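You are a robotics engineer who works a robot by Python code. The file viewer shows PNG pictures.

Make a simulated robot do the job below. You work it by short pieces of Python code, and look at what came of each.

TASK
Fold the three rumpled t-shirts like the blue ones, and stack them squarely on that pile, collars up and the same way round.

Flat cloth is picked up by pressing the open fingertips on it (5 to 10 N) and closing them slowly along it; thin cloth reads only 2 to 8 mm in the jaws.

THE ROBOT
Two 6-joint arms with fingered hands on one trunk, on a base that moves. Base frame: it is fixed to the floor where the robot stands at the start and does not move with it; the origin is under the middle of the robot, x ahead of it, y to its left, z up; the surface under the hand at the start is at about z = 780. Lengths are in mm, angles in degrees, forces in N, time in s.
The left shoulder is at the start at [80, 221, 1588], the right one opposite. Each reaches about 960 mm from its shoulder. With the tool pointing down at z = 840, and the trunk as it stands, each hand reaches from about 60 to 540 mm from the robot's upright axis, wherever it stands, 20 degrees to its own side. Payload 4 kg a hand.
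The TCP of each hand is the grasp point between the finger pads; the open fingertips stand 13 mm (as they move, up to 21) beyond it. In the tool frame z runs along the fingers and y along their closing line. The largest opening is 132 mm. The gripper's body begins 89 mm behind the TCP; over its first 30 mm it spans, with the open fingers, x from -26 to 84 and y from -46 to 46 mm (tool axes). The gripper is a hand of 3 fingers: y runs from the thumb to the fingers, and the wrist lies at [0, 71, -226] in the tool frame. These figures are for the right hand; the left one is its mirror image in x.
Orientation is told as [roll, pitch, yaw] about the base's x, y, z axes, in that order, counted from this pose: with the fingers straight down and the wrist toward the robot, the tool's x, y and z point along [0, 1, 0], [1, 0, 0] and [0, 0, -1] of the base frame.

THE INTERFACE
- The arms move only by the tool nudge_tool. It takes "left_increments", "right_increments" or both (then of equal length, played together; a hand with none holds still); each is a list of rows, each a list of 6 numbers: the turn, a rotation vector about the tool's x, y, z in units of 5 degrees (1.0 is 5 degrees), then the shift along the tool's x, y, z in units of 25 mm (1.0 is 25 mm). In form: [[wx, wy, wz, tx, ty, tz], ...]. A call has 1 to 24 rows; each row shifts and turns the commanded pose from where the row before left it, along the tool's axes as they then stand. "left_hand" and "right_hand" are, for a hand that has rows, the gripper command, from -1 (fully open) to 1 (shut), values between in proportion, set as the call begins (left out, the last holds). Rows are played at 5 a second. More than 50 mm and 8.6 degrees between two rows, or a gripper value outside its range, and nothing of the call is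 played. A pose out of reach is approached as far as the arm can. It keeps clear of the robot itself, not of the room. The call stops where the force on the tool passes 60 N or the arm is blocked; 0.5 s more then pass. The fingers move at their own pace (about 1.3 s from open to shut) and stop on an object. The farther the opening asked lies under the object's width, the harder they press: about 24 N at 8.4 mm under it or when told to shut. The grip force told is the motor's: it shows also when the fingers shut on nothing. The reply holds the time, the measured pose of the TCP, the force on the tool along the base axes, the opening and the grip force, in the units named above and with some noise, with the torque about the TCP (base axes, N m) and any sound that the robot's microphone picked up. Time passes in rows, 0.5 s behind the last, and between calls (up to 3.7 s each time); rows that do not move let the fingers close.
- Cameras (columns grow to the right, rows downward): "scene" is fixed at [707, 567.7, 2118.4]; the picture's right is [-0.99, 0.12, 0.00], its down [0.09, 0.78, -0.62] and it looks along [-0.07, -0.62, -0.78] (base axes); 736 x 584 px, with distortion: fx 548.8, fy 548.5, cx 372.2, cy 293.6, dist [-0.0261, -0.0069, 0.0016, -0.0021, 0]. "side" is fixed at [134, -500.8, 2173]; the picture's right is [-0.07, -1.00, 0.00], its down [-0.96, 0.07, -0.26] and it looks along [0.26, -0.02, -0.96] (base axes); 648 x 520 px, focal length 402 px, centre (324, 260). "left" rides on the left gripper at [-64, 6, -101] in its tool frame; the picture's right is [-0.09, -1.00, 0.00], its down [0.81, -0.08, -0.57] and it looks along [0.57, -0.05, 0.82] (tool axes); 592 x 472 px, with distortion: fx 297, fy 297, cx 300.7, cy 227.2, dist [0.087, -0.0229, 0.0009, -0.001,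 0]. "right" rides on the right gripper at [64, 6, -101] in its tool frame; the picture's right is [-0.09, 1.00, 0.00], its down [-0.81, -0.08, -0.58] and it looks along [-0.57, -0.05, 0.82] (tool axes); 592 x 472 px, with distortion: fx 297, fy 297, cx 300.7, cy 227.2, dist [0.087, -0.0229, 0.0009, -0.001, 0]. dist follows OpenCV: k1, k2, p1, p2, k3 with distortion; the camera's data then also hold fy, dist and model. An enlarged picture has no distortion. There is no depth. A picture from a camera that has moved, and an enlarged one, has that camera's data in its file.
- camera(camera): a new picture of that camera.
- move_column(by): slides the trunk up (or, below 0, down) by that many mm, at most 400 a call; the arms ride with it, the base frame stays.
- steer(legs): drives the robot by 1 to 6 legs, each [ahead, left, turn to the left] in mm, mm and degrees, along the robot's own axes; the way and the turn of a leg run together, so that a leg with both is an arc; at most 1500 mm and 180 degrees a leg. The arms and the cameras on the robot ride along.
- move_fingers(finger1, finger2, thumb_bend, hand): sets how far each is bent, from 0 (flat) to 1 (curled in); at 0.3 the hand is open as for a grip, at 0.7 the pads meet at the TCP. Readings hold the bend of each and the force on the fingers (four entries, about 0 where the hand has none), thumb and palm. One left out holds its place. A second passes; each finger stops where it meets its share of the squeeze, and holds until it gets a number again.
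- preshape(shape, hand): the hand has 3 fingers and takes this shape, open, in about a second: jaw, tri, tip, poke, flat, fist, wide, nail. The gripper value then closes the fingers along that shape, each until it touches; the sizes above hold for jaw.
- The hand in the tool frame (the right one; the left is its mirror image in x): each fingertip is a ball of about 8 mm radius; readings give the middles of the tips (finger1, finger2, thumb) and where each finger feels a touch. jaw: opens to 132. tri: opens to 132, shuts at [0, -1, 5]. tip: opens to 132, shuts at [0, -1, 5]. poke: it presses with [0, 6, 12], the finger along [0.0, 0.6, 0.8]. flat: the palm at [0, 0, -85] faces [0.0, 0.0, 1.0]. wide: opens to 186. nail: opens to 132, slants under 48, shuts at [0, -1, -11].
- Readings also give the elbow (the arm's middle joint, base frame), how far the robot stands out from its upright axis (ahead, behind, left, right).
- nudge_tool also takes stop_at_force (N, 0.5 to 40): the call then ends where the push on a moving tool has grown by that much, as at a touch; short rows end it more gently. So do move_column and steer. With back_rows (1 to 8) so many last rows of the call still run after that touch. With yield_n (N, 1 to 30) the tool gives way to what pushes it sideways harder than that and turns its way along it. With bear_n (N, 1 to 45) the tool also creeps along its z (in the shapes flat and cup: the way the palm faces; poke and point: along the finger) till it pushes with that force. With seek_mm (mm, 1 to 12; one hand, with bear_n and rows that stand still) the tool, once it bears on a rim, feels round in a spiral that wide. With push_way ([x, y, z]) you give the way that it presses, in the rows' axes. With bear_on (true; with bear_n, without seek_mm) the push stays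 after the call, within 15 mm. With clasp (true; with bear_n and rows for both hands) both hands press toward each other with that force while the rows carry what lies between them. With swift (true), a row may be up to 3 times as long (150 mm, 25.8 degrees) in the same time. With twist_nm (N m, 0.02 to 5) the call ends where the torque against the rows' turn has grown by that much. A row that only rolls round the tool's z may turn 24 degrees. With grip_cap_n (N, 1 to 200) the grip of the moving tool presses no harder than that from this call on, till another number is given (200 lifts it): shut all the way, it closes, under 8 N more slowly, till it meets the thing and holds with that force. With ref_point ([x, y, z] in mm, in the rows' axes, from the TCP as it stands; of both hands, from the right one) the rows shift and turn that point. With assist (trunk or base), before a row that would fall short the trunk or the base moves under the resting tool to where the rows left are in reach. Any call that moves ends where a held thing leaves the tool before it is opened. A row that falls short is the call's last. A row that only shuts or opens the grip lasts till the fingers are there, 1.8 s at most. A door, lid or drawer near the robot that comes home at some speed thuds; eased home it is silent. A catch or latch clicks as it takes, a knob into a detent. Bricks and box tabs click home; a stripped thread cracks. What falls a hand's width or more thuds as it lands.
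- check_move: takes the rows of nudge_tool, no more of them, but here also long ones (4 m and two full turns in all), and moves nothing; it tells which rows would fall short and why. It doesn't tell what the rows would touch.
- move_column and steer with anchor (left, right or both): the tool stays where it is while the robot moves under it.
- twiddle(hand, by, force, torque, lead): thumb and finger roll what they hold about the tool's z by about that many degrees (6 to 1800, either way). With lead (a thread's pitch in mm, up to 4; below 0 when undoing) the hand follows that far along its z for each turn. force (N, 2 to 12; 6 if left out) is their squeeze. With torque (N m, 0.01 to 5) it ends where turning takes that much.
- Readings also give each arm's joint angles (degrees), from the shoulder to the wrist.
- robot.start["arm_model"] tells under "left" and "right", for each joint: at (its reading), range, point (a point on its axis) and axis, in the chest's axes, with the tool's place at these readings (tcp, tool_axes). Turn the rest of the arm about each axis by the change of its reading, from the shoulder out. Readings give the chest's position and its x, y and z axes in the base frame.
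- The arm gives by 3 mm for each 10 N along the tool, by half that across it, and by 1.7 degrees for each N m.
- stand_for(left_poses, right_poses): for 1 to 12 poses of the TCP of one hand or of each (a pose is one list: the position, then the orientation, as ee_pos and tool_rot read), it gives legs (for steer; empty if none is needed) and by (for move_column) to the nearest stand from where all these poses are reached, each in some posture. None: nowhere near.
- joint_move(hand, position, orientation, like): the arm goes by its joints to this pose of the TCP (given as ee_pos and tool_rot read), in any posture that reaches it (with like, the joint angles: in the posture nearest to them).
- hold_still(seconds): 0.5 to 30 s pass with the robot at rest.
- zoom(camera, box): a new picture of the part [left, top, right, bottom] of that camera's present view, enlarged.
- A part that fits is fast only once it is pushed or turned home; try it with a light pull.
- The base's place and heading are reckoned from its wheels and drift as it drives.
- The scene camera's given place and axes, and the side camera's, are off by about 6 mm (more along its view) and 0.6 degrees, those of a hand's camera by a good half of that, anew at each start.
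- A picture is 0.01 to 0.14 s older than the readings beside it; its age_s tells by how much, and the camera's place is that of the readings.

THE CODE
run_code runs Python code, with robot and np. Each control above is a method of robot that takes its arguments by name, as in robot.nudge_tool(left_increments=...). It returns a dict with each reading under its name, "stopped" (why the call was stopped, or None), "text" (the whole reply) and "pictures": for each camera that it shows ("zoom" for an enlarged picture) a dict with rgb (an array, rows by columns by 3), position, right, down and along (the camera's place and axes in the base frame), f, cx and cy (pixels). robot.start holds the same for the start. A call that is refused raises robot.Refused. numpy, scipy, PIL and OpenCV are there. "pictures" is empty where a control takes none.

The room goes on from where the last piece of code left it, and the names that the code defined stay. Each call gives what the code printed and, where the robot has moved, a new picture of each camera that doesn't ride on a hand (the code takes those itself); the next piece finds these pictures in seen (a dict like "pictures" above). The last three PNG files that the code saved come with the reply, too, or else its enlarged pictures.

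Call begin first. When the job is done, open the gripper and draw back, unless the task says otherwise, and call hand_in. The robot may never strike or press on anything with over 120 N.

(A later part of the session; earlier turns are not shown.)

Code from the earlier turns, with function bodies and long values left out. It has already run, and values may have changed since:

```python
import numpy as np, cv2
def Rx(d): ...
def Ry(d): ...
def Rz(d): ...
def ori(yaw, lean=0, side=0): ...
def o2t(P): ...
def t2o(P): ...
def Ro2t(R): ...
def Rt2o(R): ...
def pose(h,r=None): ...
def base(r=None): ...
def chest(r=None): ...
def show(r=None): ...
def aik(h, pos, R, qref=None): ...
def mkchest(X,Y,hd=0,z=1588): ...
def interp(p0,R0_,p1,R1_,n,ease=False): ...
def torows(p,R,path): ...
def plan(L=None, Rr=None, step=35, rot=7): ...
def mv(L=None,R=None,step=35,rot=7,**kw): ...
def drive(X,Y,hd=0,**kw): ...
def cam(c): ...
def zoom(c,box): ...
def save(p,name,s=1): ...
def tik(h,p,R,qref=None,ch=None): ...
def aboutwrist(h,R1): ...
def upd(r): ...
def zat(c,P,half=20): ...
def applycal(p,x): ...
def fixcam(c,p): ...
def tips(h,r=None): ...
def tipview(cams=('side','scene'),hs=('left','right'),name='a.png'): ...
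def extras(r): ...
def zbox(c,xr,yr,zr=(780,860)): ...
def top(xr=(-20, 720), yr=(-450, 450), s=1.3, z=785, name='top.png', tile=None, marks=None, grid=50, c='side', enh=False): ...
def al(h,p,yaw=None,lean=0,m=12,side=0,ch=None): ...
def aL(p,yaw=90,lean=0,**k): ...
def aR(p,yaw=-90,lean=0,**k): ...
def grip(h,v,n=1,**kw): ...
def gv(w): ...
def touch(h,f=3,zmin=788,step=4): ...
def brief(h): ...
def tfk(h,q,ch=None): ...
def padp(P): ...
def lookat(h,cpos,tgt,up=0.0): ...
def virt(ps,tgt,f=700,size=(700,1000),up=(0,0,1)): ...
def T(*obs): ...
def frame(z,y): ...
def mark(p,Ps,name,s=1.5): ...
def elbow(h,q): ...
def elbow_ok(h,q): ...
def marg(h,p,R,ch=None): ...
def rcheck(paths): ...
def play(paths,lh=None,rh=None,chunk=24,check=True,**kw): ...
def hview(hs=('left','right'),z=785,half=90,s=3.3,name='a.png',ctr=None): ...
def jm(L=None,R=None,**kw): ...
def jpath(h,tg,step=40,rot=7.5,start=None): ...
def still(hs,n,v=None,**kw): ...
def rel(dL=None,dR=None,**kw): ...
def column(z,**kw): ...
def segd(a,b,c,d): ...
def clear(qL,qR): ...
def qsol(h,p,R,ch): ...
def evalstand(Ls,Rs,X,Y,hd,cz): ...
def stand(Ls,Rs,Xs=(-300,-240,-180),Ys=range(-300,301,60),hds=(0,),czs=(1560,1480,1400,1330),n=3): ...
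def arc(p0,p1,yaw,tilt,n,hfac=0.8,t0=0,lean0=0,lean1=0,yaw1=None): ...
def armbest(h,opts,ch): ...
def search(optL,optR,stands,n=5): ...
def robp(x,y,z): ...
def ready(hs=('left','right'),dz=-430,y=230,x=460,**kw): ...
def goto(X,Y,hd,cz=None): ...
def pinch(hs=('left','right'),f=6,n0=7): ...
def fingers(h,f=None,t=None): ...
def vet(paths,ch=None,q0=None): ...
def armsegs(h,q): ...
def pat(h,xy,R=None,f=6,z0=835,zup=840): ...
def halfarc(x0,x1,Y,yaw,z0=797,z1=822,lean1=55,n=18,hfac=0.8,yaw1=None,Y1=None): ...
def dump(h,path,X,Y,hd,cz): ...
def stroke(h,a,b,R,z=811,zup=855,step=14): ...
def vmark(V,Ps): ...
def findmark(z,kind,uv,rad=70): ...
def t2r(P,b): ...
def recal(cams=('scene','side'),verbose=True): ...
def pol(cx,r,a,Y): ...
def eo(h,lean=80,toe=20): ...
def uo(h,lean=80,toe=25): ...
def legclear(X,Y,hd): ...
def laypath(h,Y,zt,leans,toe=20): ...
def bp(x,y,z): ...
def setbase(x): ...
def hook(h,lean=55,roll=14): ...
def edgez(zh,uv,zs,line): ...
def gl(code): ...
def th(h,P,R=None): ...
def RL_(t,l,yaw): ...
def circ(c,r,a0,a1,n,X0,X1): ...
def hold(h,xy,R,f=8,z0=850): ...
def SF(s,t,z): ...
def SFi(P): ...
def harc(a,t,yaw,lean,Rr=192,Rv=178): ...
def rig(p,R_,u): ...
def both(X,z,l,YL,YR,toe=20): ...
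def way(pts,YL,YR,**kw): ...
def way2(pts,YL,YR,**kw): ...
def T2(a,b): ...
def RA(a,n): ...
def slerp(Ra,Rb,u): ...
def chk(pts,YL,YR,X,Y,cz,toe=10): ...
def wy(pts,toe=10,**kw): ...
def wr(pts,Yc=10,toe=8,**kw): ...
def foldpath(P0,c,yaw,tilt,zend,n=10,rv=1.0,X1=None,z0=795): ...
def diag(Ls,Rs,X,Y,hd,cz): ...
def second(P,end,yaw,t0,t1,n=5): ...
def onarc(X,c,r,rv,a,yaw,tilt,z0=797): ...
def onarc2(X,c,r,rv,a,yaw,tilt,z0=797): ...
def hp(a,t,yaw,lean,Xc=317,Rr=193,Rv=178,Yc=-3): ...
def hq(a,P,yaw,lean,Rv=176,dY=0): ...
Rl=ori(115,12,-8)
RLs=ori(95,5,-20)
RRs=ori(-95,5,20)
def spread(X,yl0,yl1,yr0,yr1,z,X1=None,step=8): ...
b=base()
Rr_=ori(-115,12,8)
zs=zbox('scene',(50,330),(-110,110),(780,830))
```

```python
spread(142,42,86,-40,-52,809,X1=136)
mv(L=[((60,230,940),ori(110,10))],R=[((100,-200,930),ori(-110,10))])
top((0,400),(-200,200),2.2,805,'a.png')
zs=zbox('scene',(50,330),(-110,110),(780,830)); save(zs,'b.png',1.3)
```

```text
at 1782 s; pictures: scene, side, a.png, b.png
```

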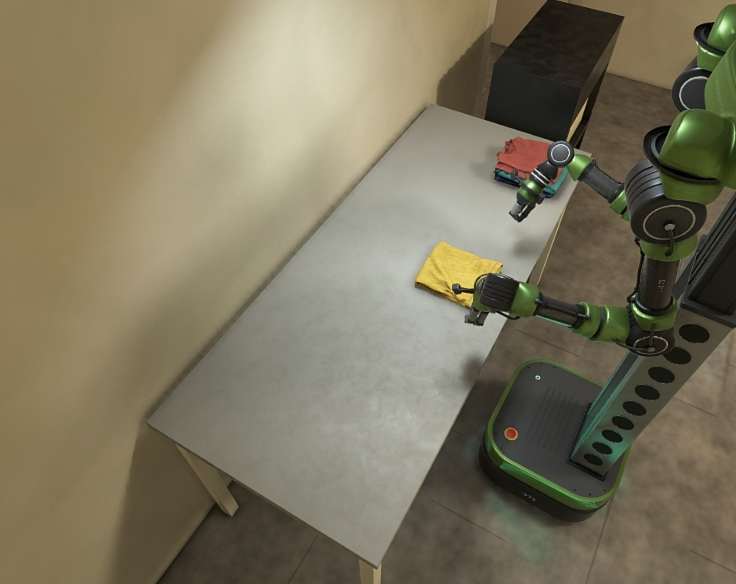

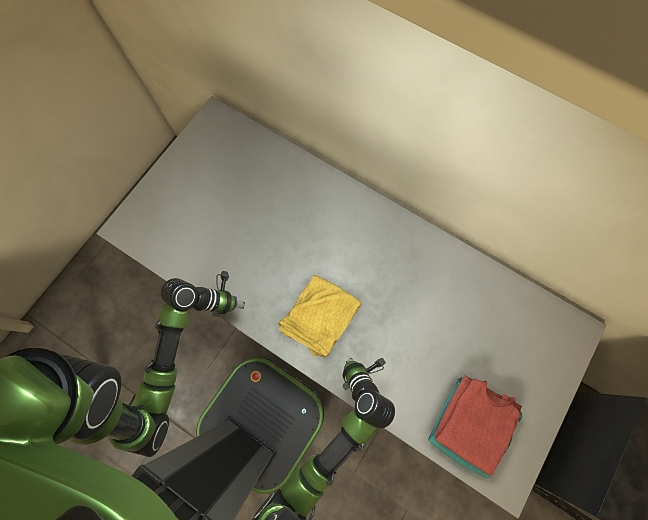

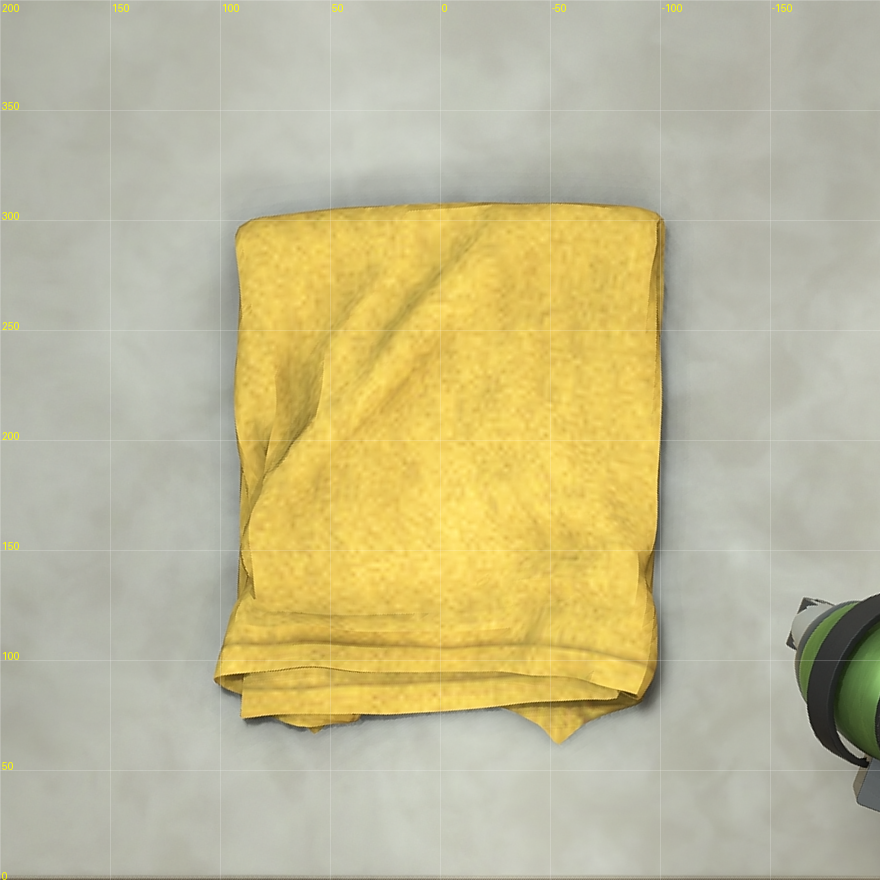

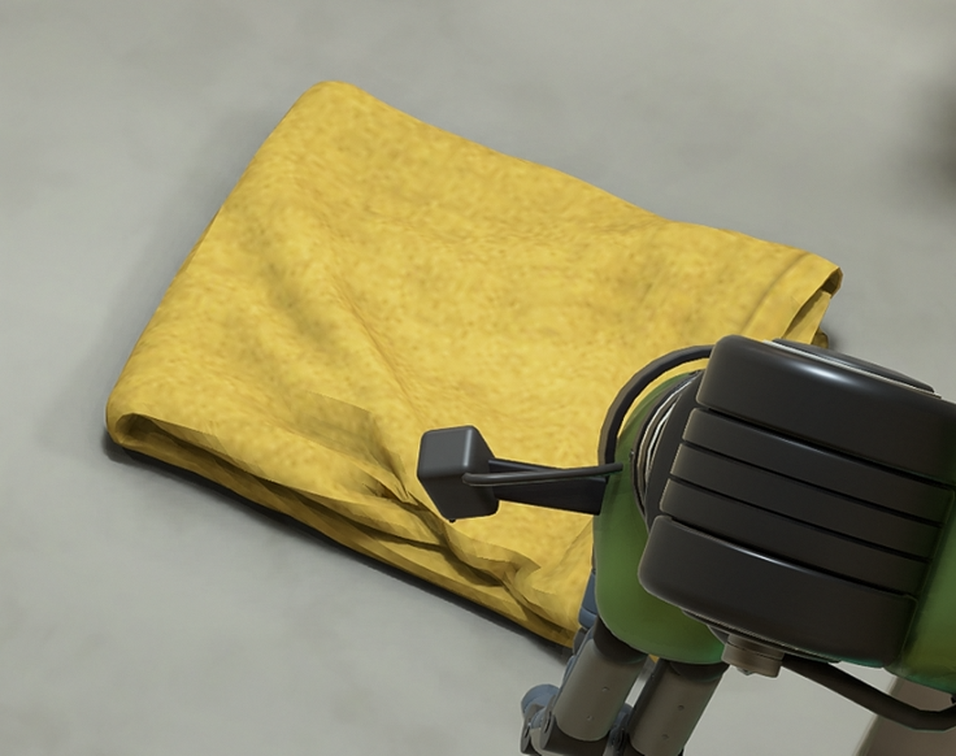

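```python
goto(-390,0,0); recal(); b=base(); setbase((b[0],b[1],b[2]-0.3))
RLc=ori(125); RRc=ori(-125)
print(evalstand([(np.array([x,60,800.]),RLc) for x in (165,43)],[(np.array([x,-64,800.]),RRc) for x in (165,43)],b[0],b[1],0,1470))
jm(L=((165,60,880),RLc),R=((165,-64,880),RRc),lh=1,rh=1)
mv(L=[((165,60,830),RLc),((165,60,810),RLc)],R=[((165,-64,830),RRc),((165,-64,810),RRc)],step=12)
still(['left','right'],10,bear_n=5); brief('left'); brief('right')
zl=pose('left')[0][2]-0.7; zr=pose('right')[0][2]-0.7
mv(L=[((105,60,zl),RLc)],R=[((105,-64,zr),RRc)],step=7); brief('left'); brief('right')
top((-80,320),(-200,200),2.2,805,'a.png')
```

```text
recal ['red', 'led'] [0.66 4.57 0.29]
(np.float64(38.474885010954495), np.float64(39.94844669711347))
    left t 1793.9 [166.5  60.8 802.4] F [0.2 0.3 4.2] w 0.0 g 24.1 [0.0, 0.0, 0.0, 0.0, 0.0, 0.1]
    right t 1793.9 [165.2 -63.6 800.1] F [ 0.5 -0.3  5.9] w 0.1 g 24.1 [0.0, 0.0, 0.1, 0.1, 0.0, 0.0]
    left t 1796.3 [104.7  61.  801.8] F [ 1.8 -0.   5.5] w 0.0 g 24.5 [0.1, 0.0, 0.1, 0.0, 0.0, 0.1]
    right t 1796.3 [105.3 -62.8 800.2] F [1.3 0.3 5.4] w 0.1 g 23.9 [0.0, 0.0, 0.0, 0.1, 0.0, 0.0]
at 1796 s; pictures: scene, side, a.png
```

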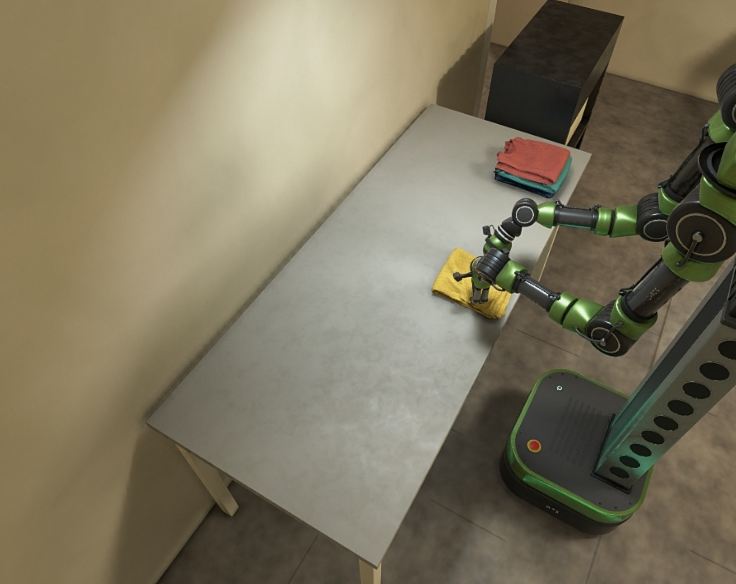

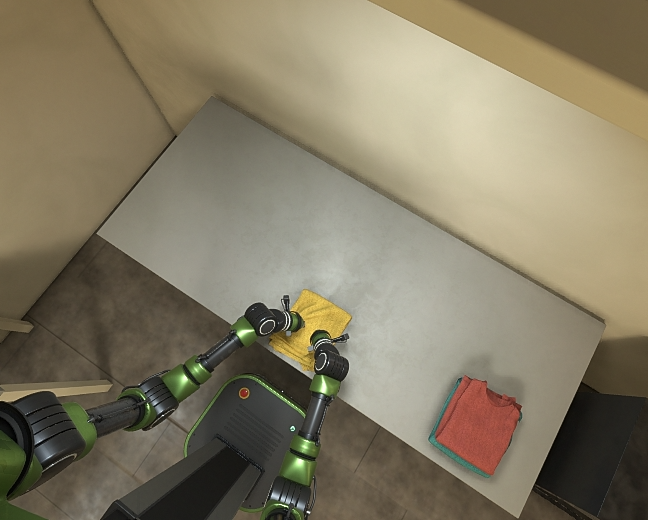

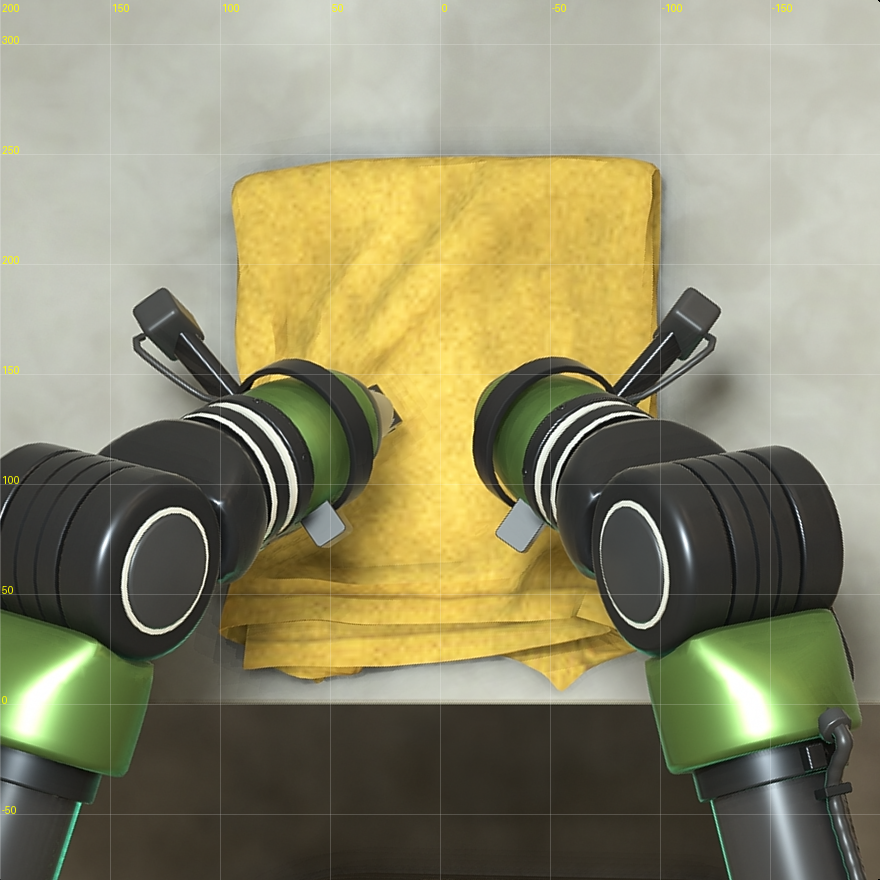

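```python
mv(L=[((40,60,zl),RLc)],R=[((40,-64,zr),RRc)],step=7); brief('left'); brief('right')
mv(L=[((40,60,830),RLc),((60,110,920),RLc)],R=[((40,-64,830),RRc),((60,-114,920),RRc)],step=20)
goto(-540,0,0); 
jm(L=((-90,120,900),eo('left',80)),R=((-90,-120,900),eo('right',80)),lh=gv(100),rh=gv(100))
column(1400); recal(); b=base(); print(b)
top((-100,300),(-200,200),2.2,795,'a.png')
zs=zbox('scene',(-70,200),(-110,110),(760,830)); save(zs,'b.png',1.3); show()
```

```text
left t 1798.8 [ 39.9  58.4 801.3] F [ 0.6 -0.   4.3] w 0.0 g 23.9 [0.0, 0.0, 0.1, 0.1, 0.1, 0.1]
    right t 1798.8 [ 43.1 -63.8 799.5] F [ 2.  -0.3  7.5] w 0.1 g 24.3 [0.1, 0.0, 0.0, 0.0, 0.0, 0.1]
recal ['red', 'led'] [ 2.43 -2.66  0.37]
[-5.40177888e+02  5.99865244e-01  4.66863538e-01]
t=1811.0 stopped: None base [-5.402e+02  6.000e-01  5.000e-01] chestz 1403.3
  left [-87.7 121.6 831.3] rpy [-20. -80.   0.] F [-0.6 -0.3  0.8] w 99.5 g 0.0 q [ -8 -29 105  16 -38 -19]
  right [ -87.7 -121.3  832. ] rpy [ 21. -80.  -0.] F [-0.5  0.   0.1] w 100.6 g 0.1 q [ -6 -29 106  18 -38 -23]
at 1811 s; pictures: scene, side, a.png, b.png
```

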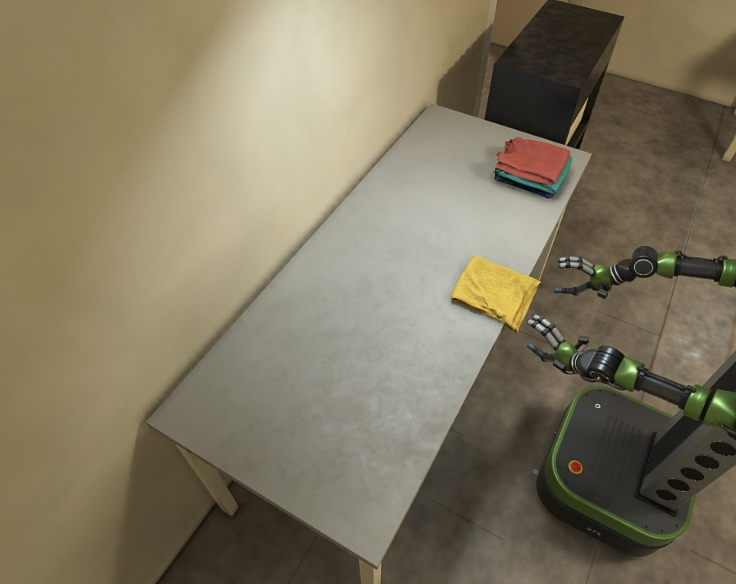

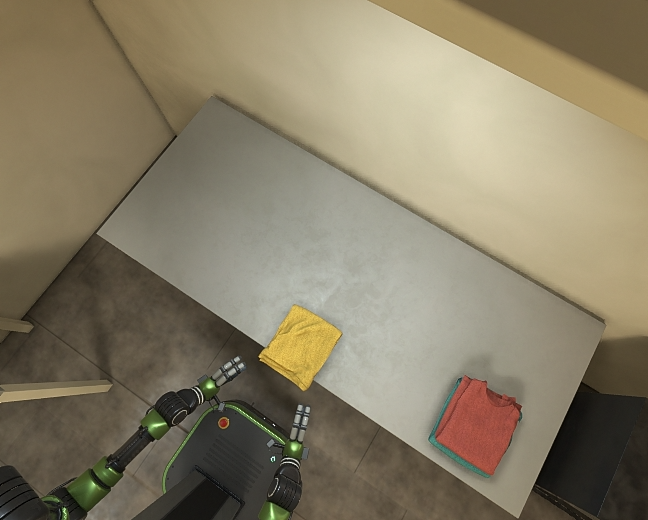

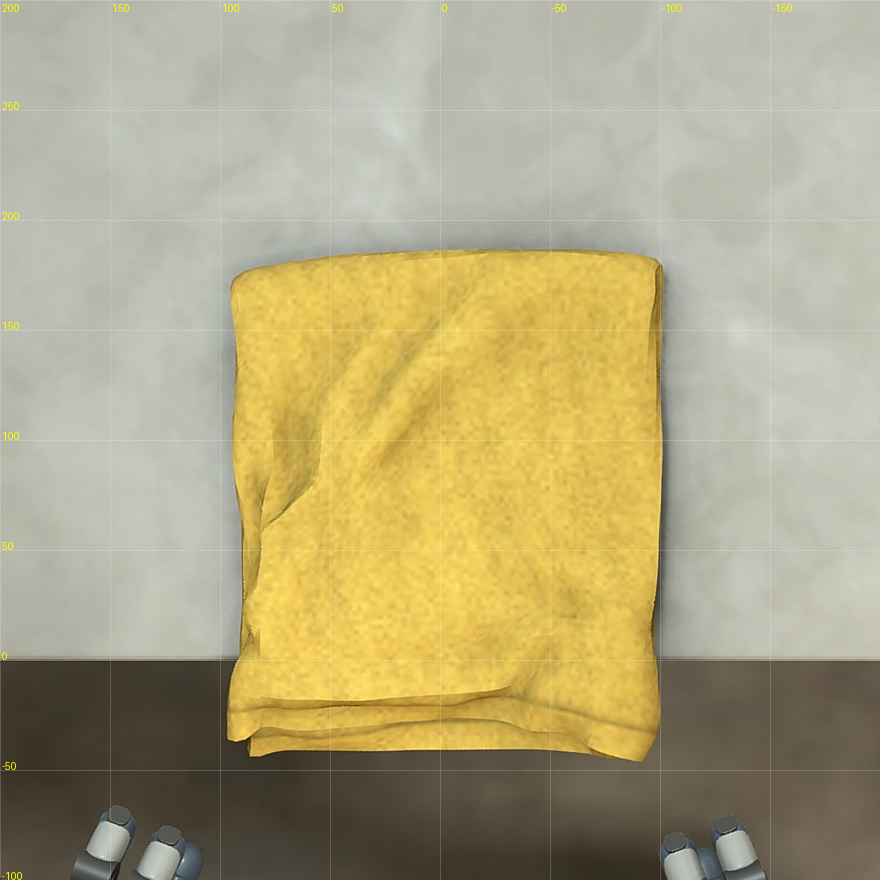

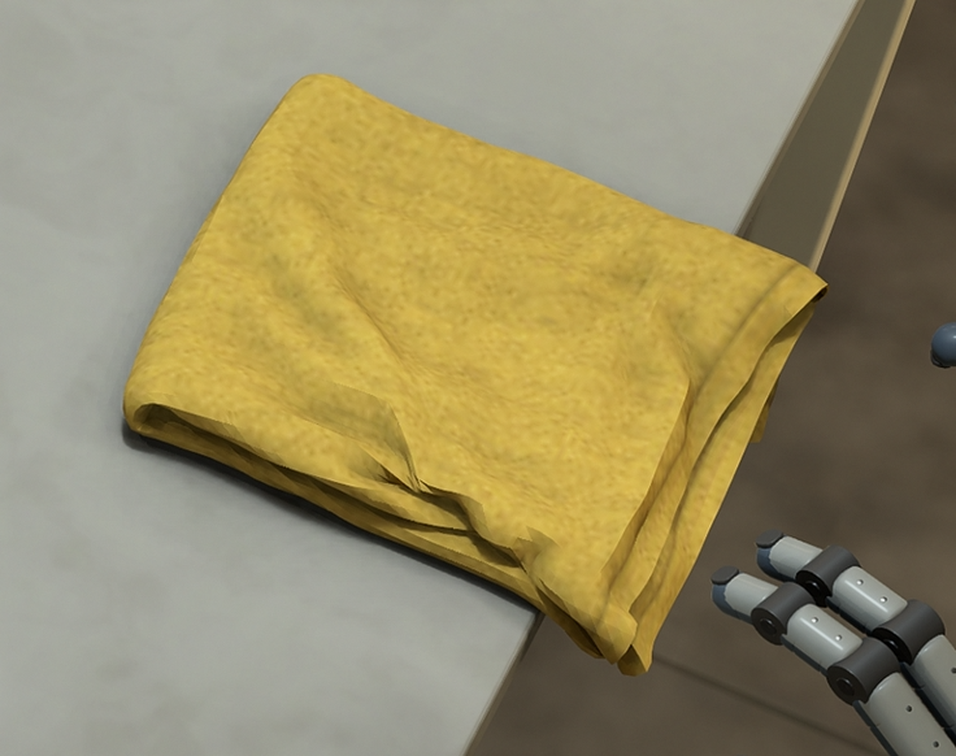

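```python
b=base(); setbase((b[0],b[1],b[2]-0.3))
YL,YR=66,-70
way([(-85,800,86),(-62,786,88)],YL,YR,step=16)
still(['left','right'],2)
save(np.hstack([cam('left')['rgb'],cam('right')['rgb']]),'a.png',1.3)
tipview(name='b.png'); show()
```

```text
t=1813.3 stopped: None base [-5.402e+02  6.000e-01  2.000e-01] chestz 1402.4
  left [-62.9  64.8 785.9] rpy [-24. -88.   3.] F [0.8 0.4 0.9] w 99.5 g 0.0 q [-23 -20  86  -5 -18   8]
  right [-62.9 -68.3 786.5] rpy [ 14. -88.   5.] F [ 0.8 -0.5 -0.7] w 100.6 g 0.0 q [-22 -21  87  -4 -18   6]
at 1813 s; pictures: scene, side, a.png, b.png
```

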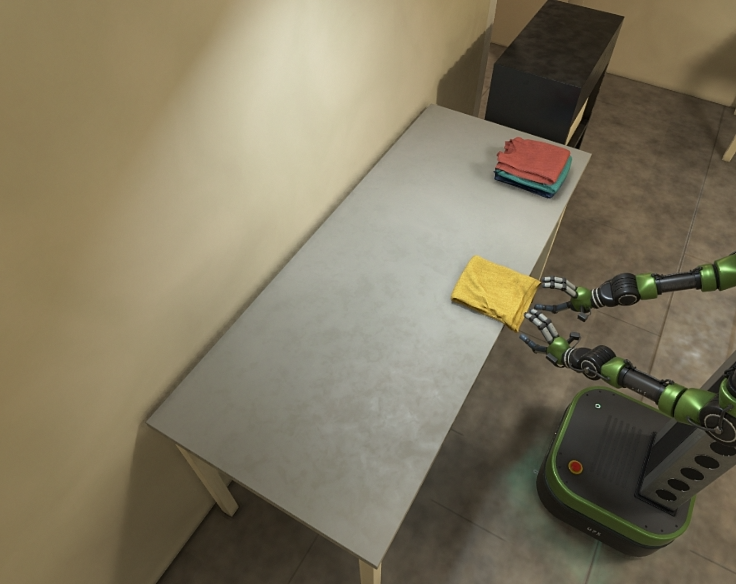

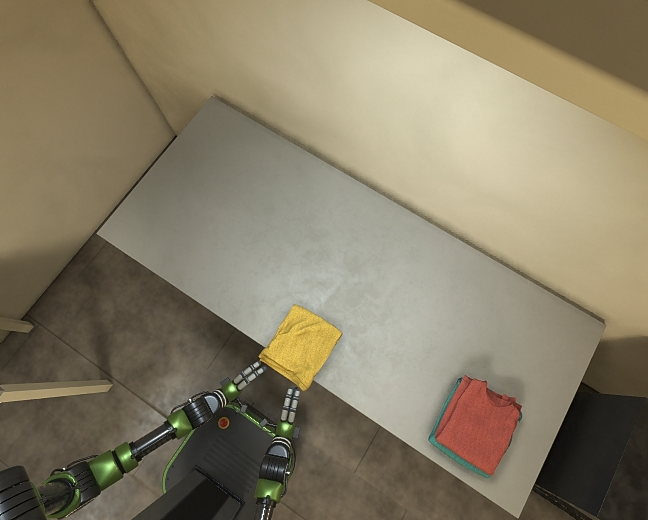

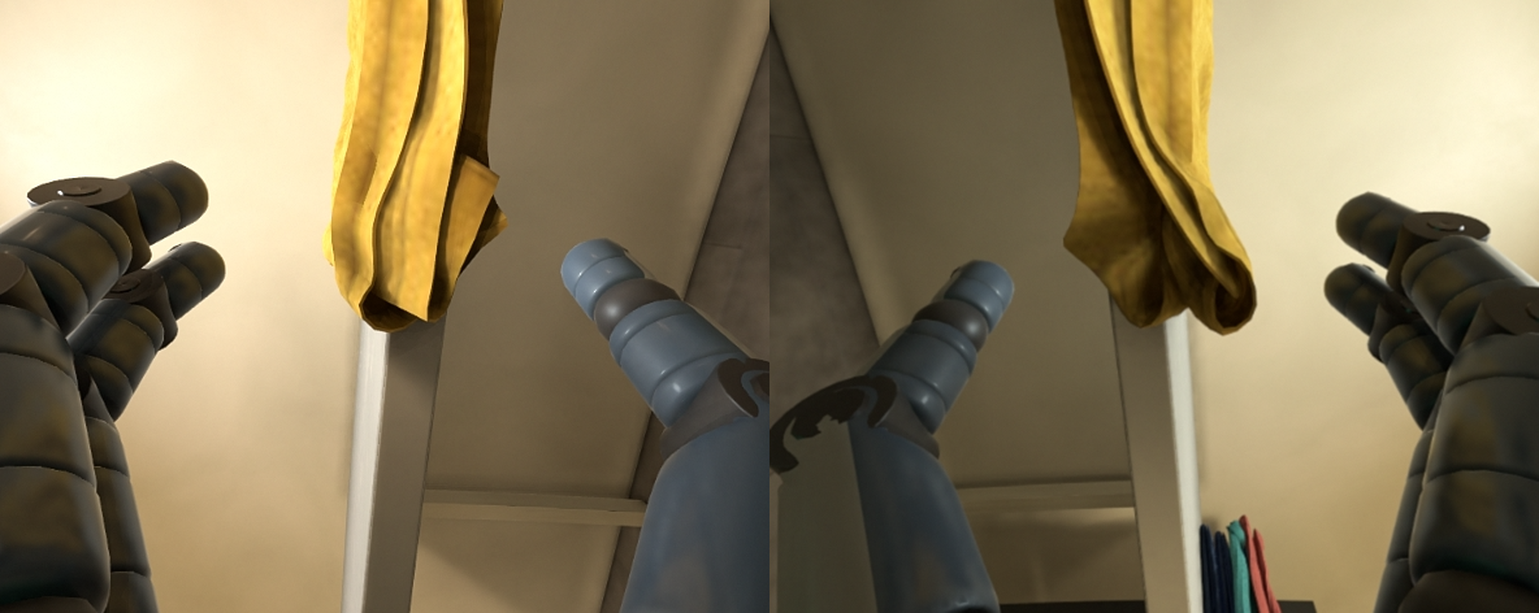

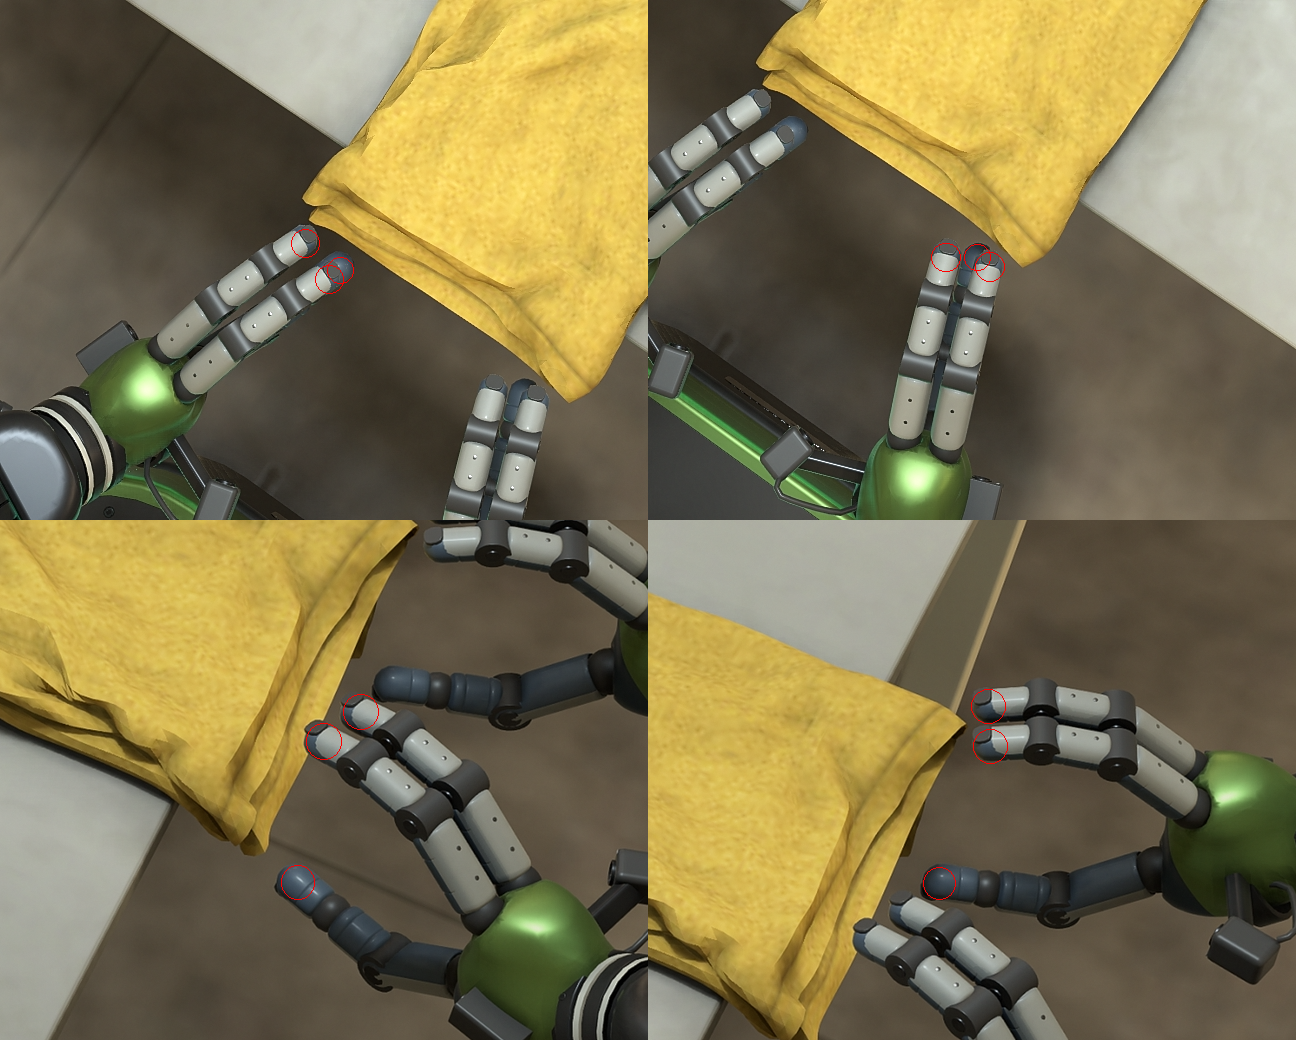

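```python
way([(-35,788,88),(-17,790,88)],YL,YR,step=10)
still(['left','right'],2)
a0=np.hstack([cam('left')['rgb'],cam('right')['rgb']])
still(['left','right'],9,1,grip_cap_n=12)
brief('left'); brief('right')
way([(-16,812,87)],YL,YR,step=8)
still(['left','right'],2)
save(np.vstack([a0,np.hstack([cam('left')['rgb'],cam('right')['rgb']])]),'a.png',1.1)
top((-100,300),(-200,200),2.2,805,'b.png'); show()
```

```text
left t 1820.2 [-17.   66.8 790.2] F [-1.8  0.   0.1] w 0.0 g 8.4 [0.0, 0.1, 0.0, 0.0, 1.6, 0.0]
    right t 1820.2 [-16.3 -72.4 789.3] F [-0.6  0.7  1.2] w 0.0 g 5.7 [0.0, 0.0, 0.0, 0.1, 0.4, 0.0]
t=1822.1 stopped: None base [-5.402e+02  6.000e-01  2.000e-01] chestz 1402.4
  left [-16.2  66.  810.7] rpy [-19. -87.  -1.] F [-0.2  0.6 -0.4] w 0.0 g 5.1 q [-19 -16  89   4 -26  -4]
  right [-14.9 -68.4 811.8] rpy [ 23. -87.  -3.] F [-0.3 -0.4  0.4] w 0.0 g 8.7 q [-18 -16  89   5 -26  -5]
at 1822 s; pictures: scene, side, a.png, b.png
```

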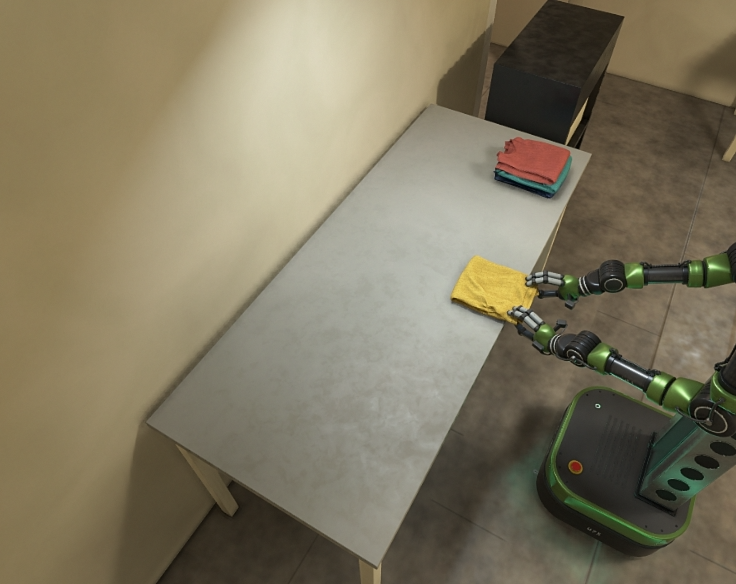

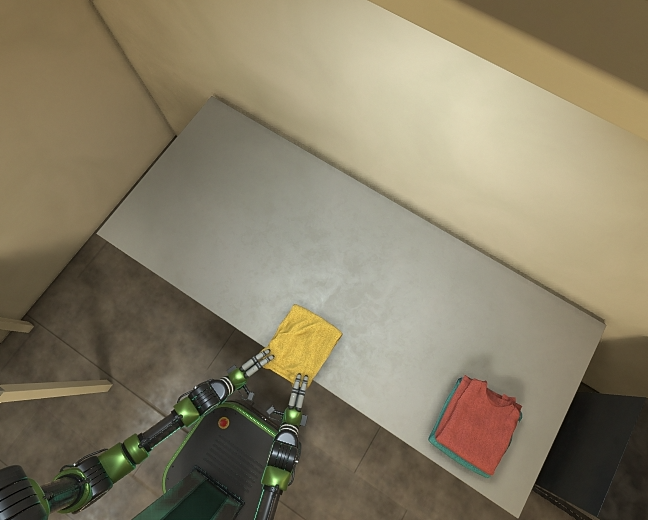

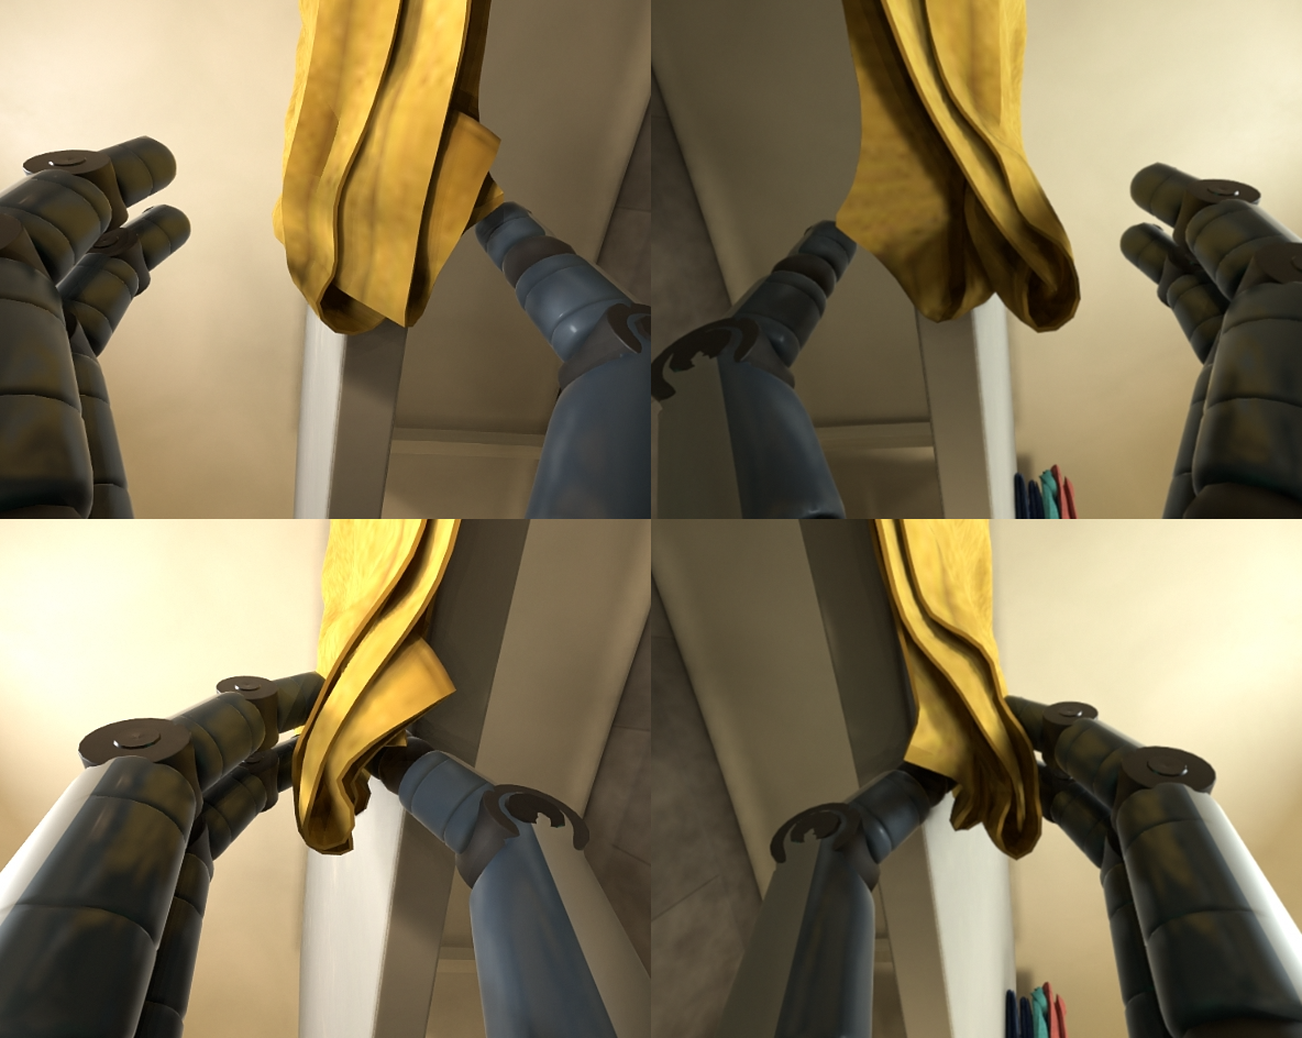

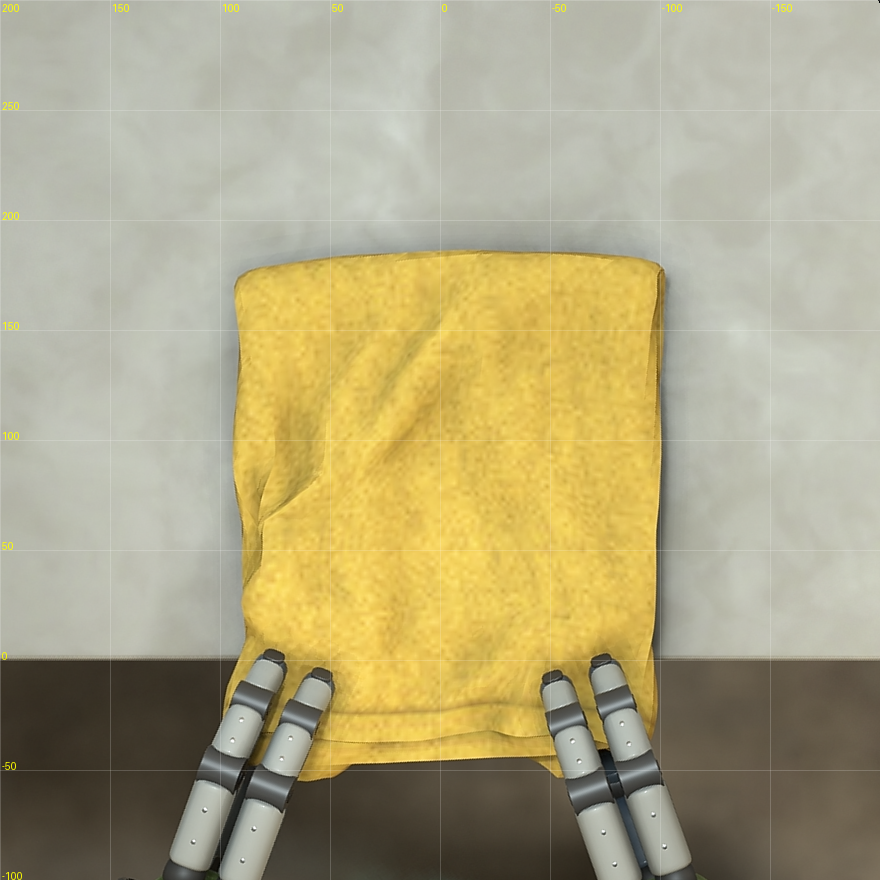

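```python
way([(-10,840,85),(12,893,80),(70,955,70),(125,1000,62),(120,1070,60)],YL,YR,step=16)
column(1470)
column(1588,anchor='both')
still(['left','right'],3); show()
zs=zbox('scene',(60,200),(-120,120),(880,1160)); save(zs,'a.png',1.3)
save(np.hstack([cam('left')['rgb'],cam('right')['rgb']]),'b.png',1.1)
top((-20,340),(-780,-420),2.4,862,'c.png')
```

```text
t=1832.3 stopped: None base [-5.402e+02  6.000e-01  2.000e-01] chestz 1587.6
  left [ 119.7   66.3 1139.8] rpy [-20. -60.  -0.] F [ 0.6  0.5 -0.1] w 0.0 g 5.8 q [-10  10 101  12 -90  -3]
  right [ 118.6  -68.2 1137.8] rpy [ 20. -60.   1.] F [-0.4  0.6 -0.9] w 0.0 g 11.9 q [-10   9 101  12 -90  -4]
at 1832 s; pictures: scene, side, a.png, b.png, c.png
```

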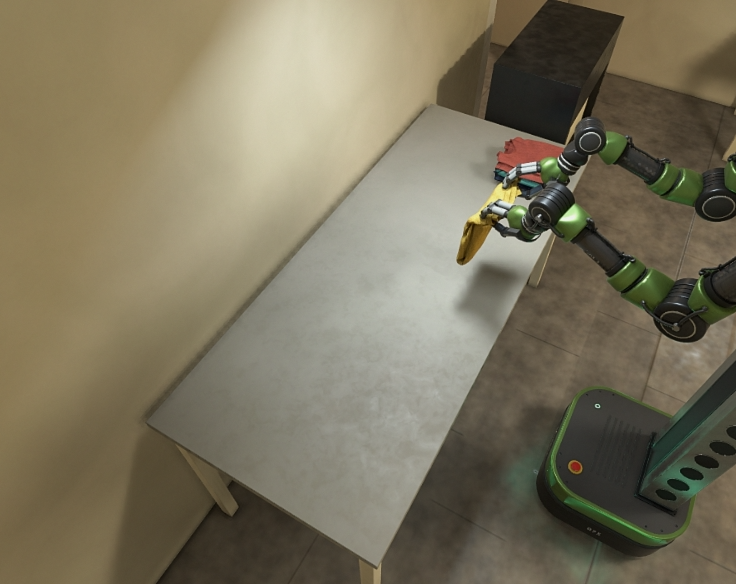

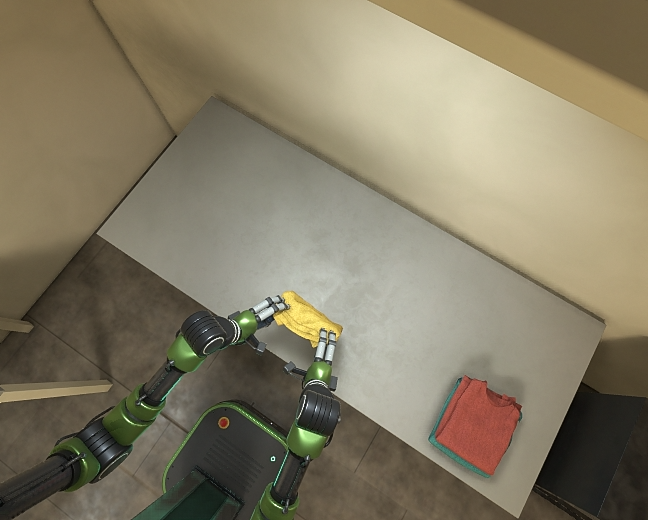

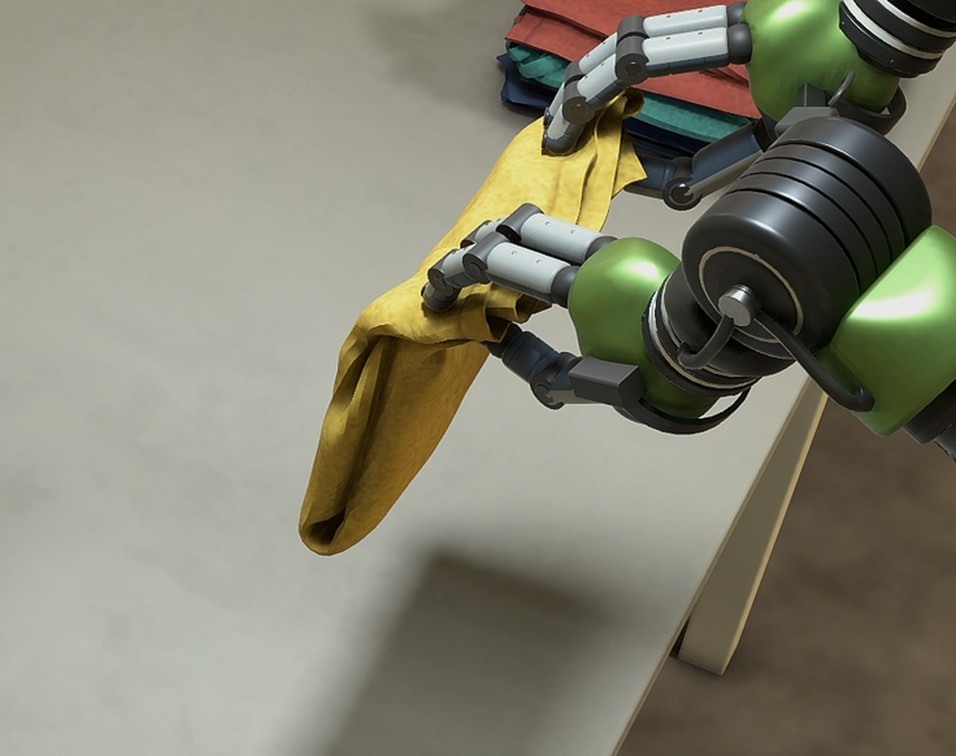

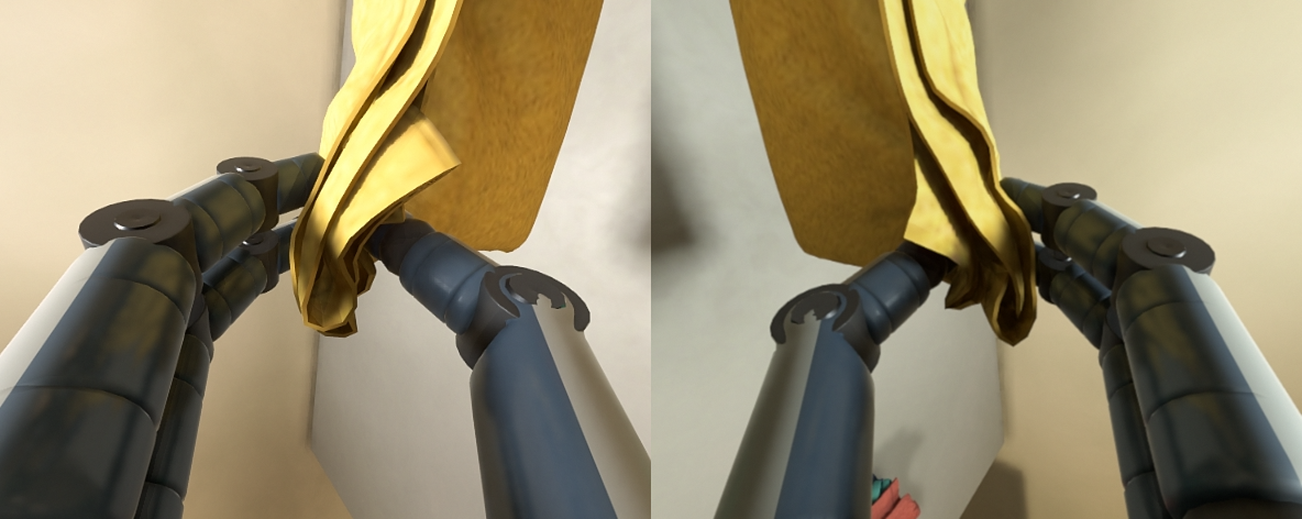

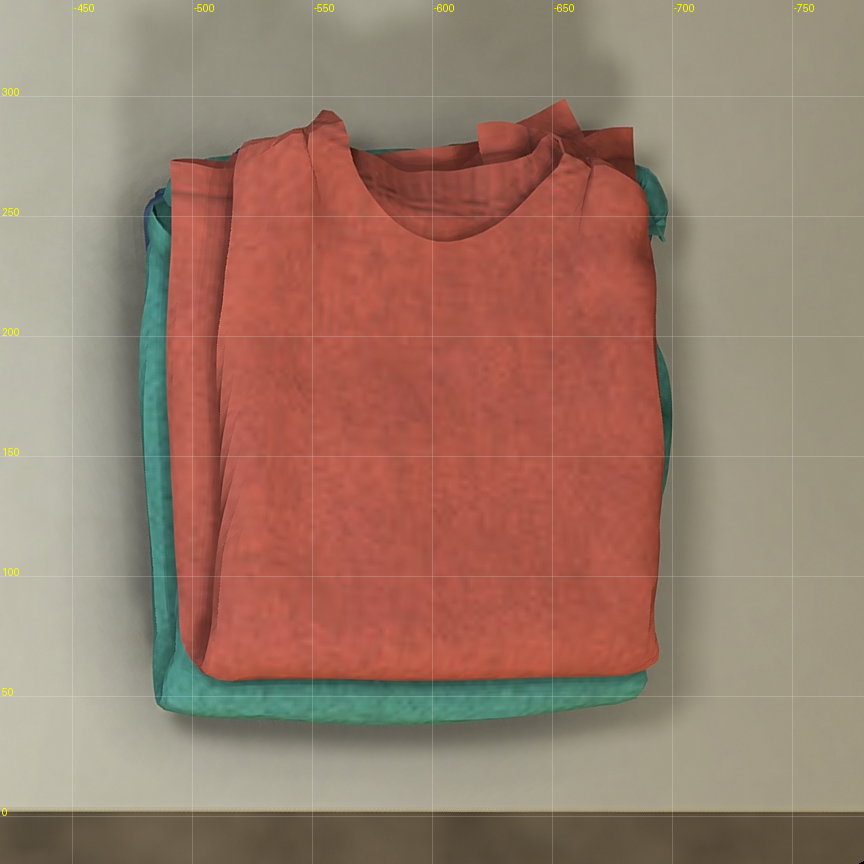

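```python
goto(-360,-400,-10); recal(); b=base(); print(b); setbase((b[0],b[1],b[2]-0.2))
YL,YR=-533,-668
jm(*both(200,1140,58,YL+20,YR+20))
way([(100,1135,56),(10,1125,54)],YL,YR,step=18)
still(['left','right'],6)
tipview(name='c.png')
way([(10,1066,53)],YL,YR,step=12)
still(['left','right'],4); show()
zs=zbox('scene',(-20,300),(-720,-480),(780,1080)); save(zs,'a.png',1.3)
save(np.hstack([cam('left')['rgb'],cam('right')['rgb']]),'b.png',1.1)
```

```text
recal ['red', 'led'] [-1.6  -0.83  0.18]
[-363.43140792 -398.22576365   -9.64835555]
t=1846.3 stopped: None base [-363.5 -398.1   -9.8] chestz 1586.4
  left [  10.5 -532.6 1065.5] rpy [-20. -53.  -0.] F [-0.4 -0.1 -1.3] w 0.0 g 5.3 q [-55 -14 116  -4 -84  49]
  right [   9.7 -668.1 1065.4] rpy [ 20. -53.   0.] F [-0.1  0.2  0. ] w 0.0 g 11.8 q [ 20 -23 123  19 -98 -42]
at 1846 s; pictures: scene, side, c.png, a.png, b.png
```

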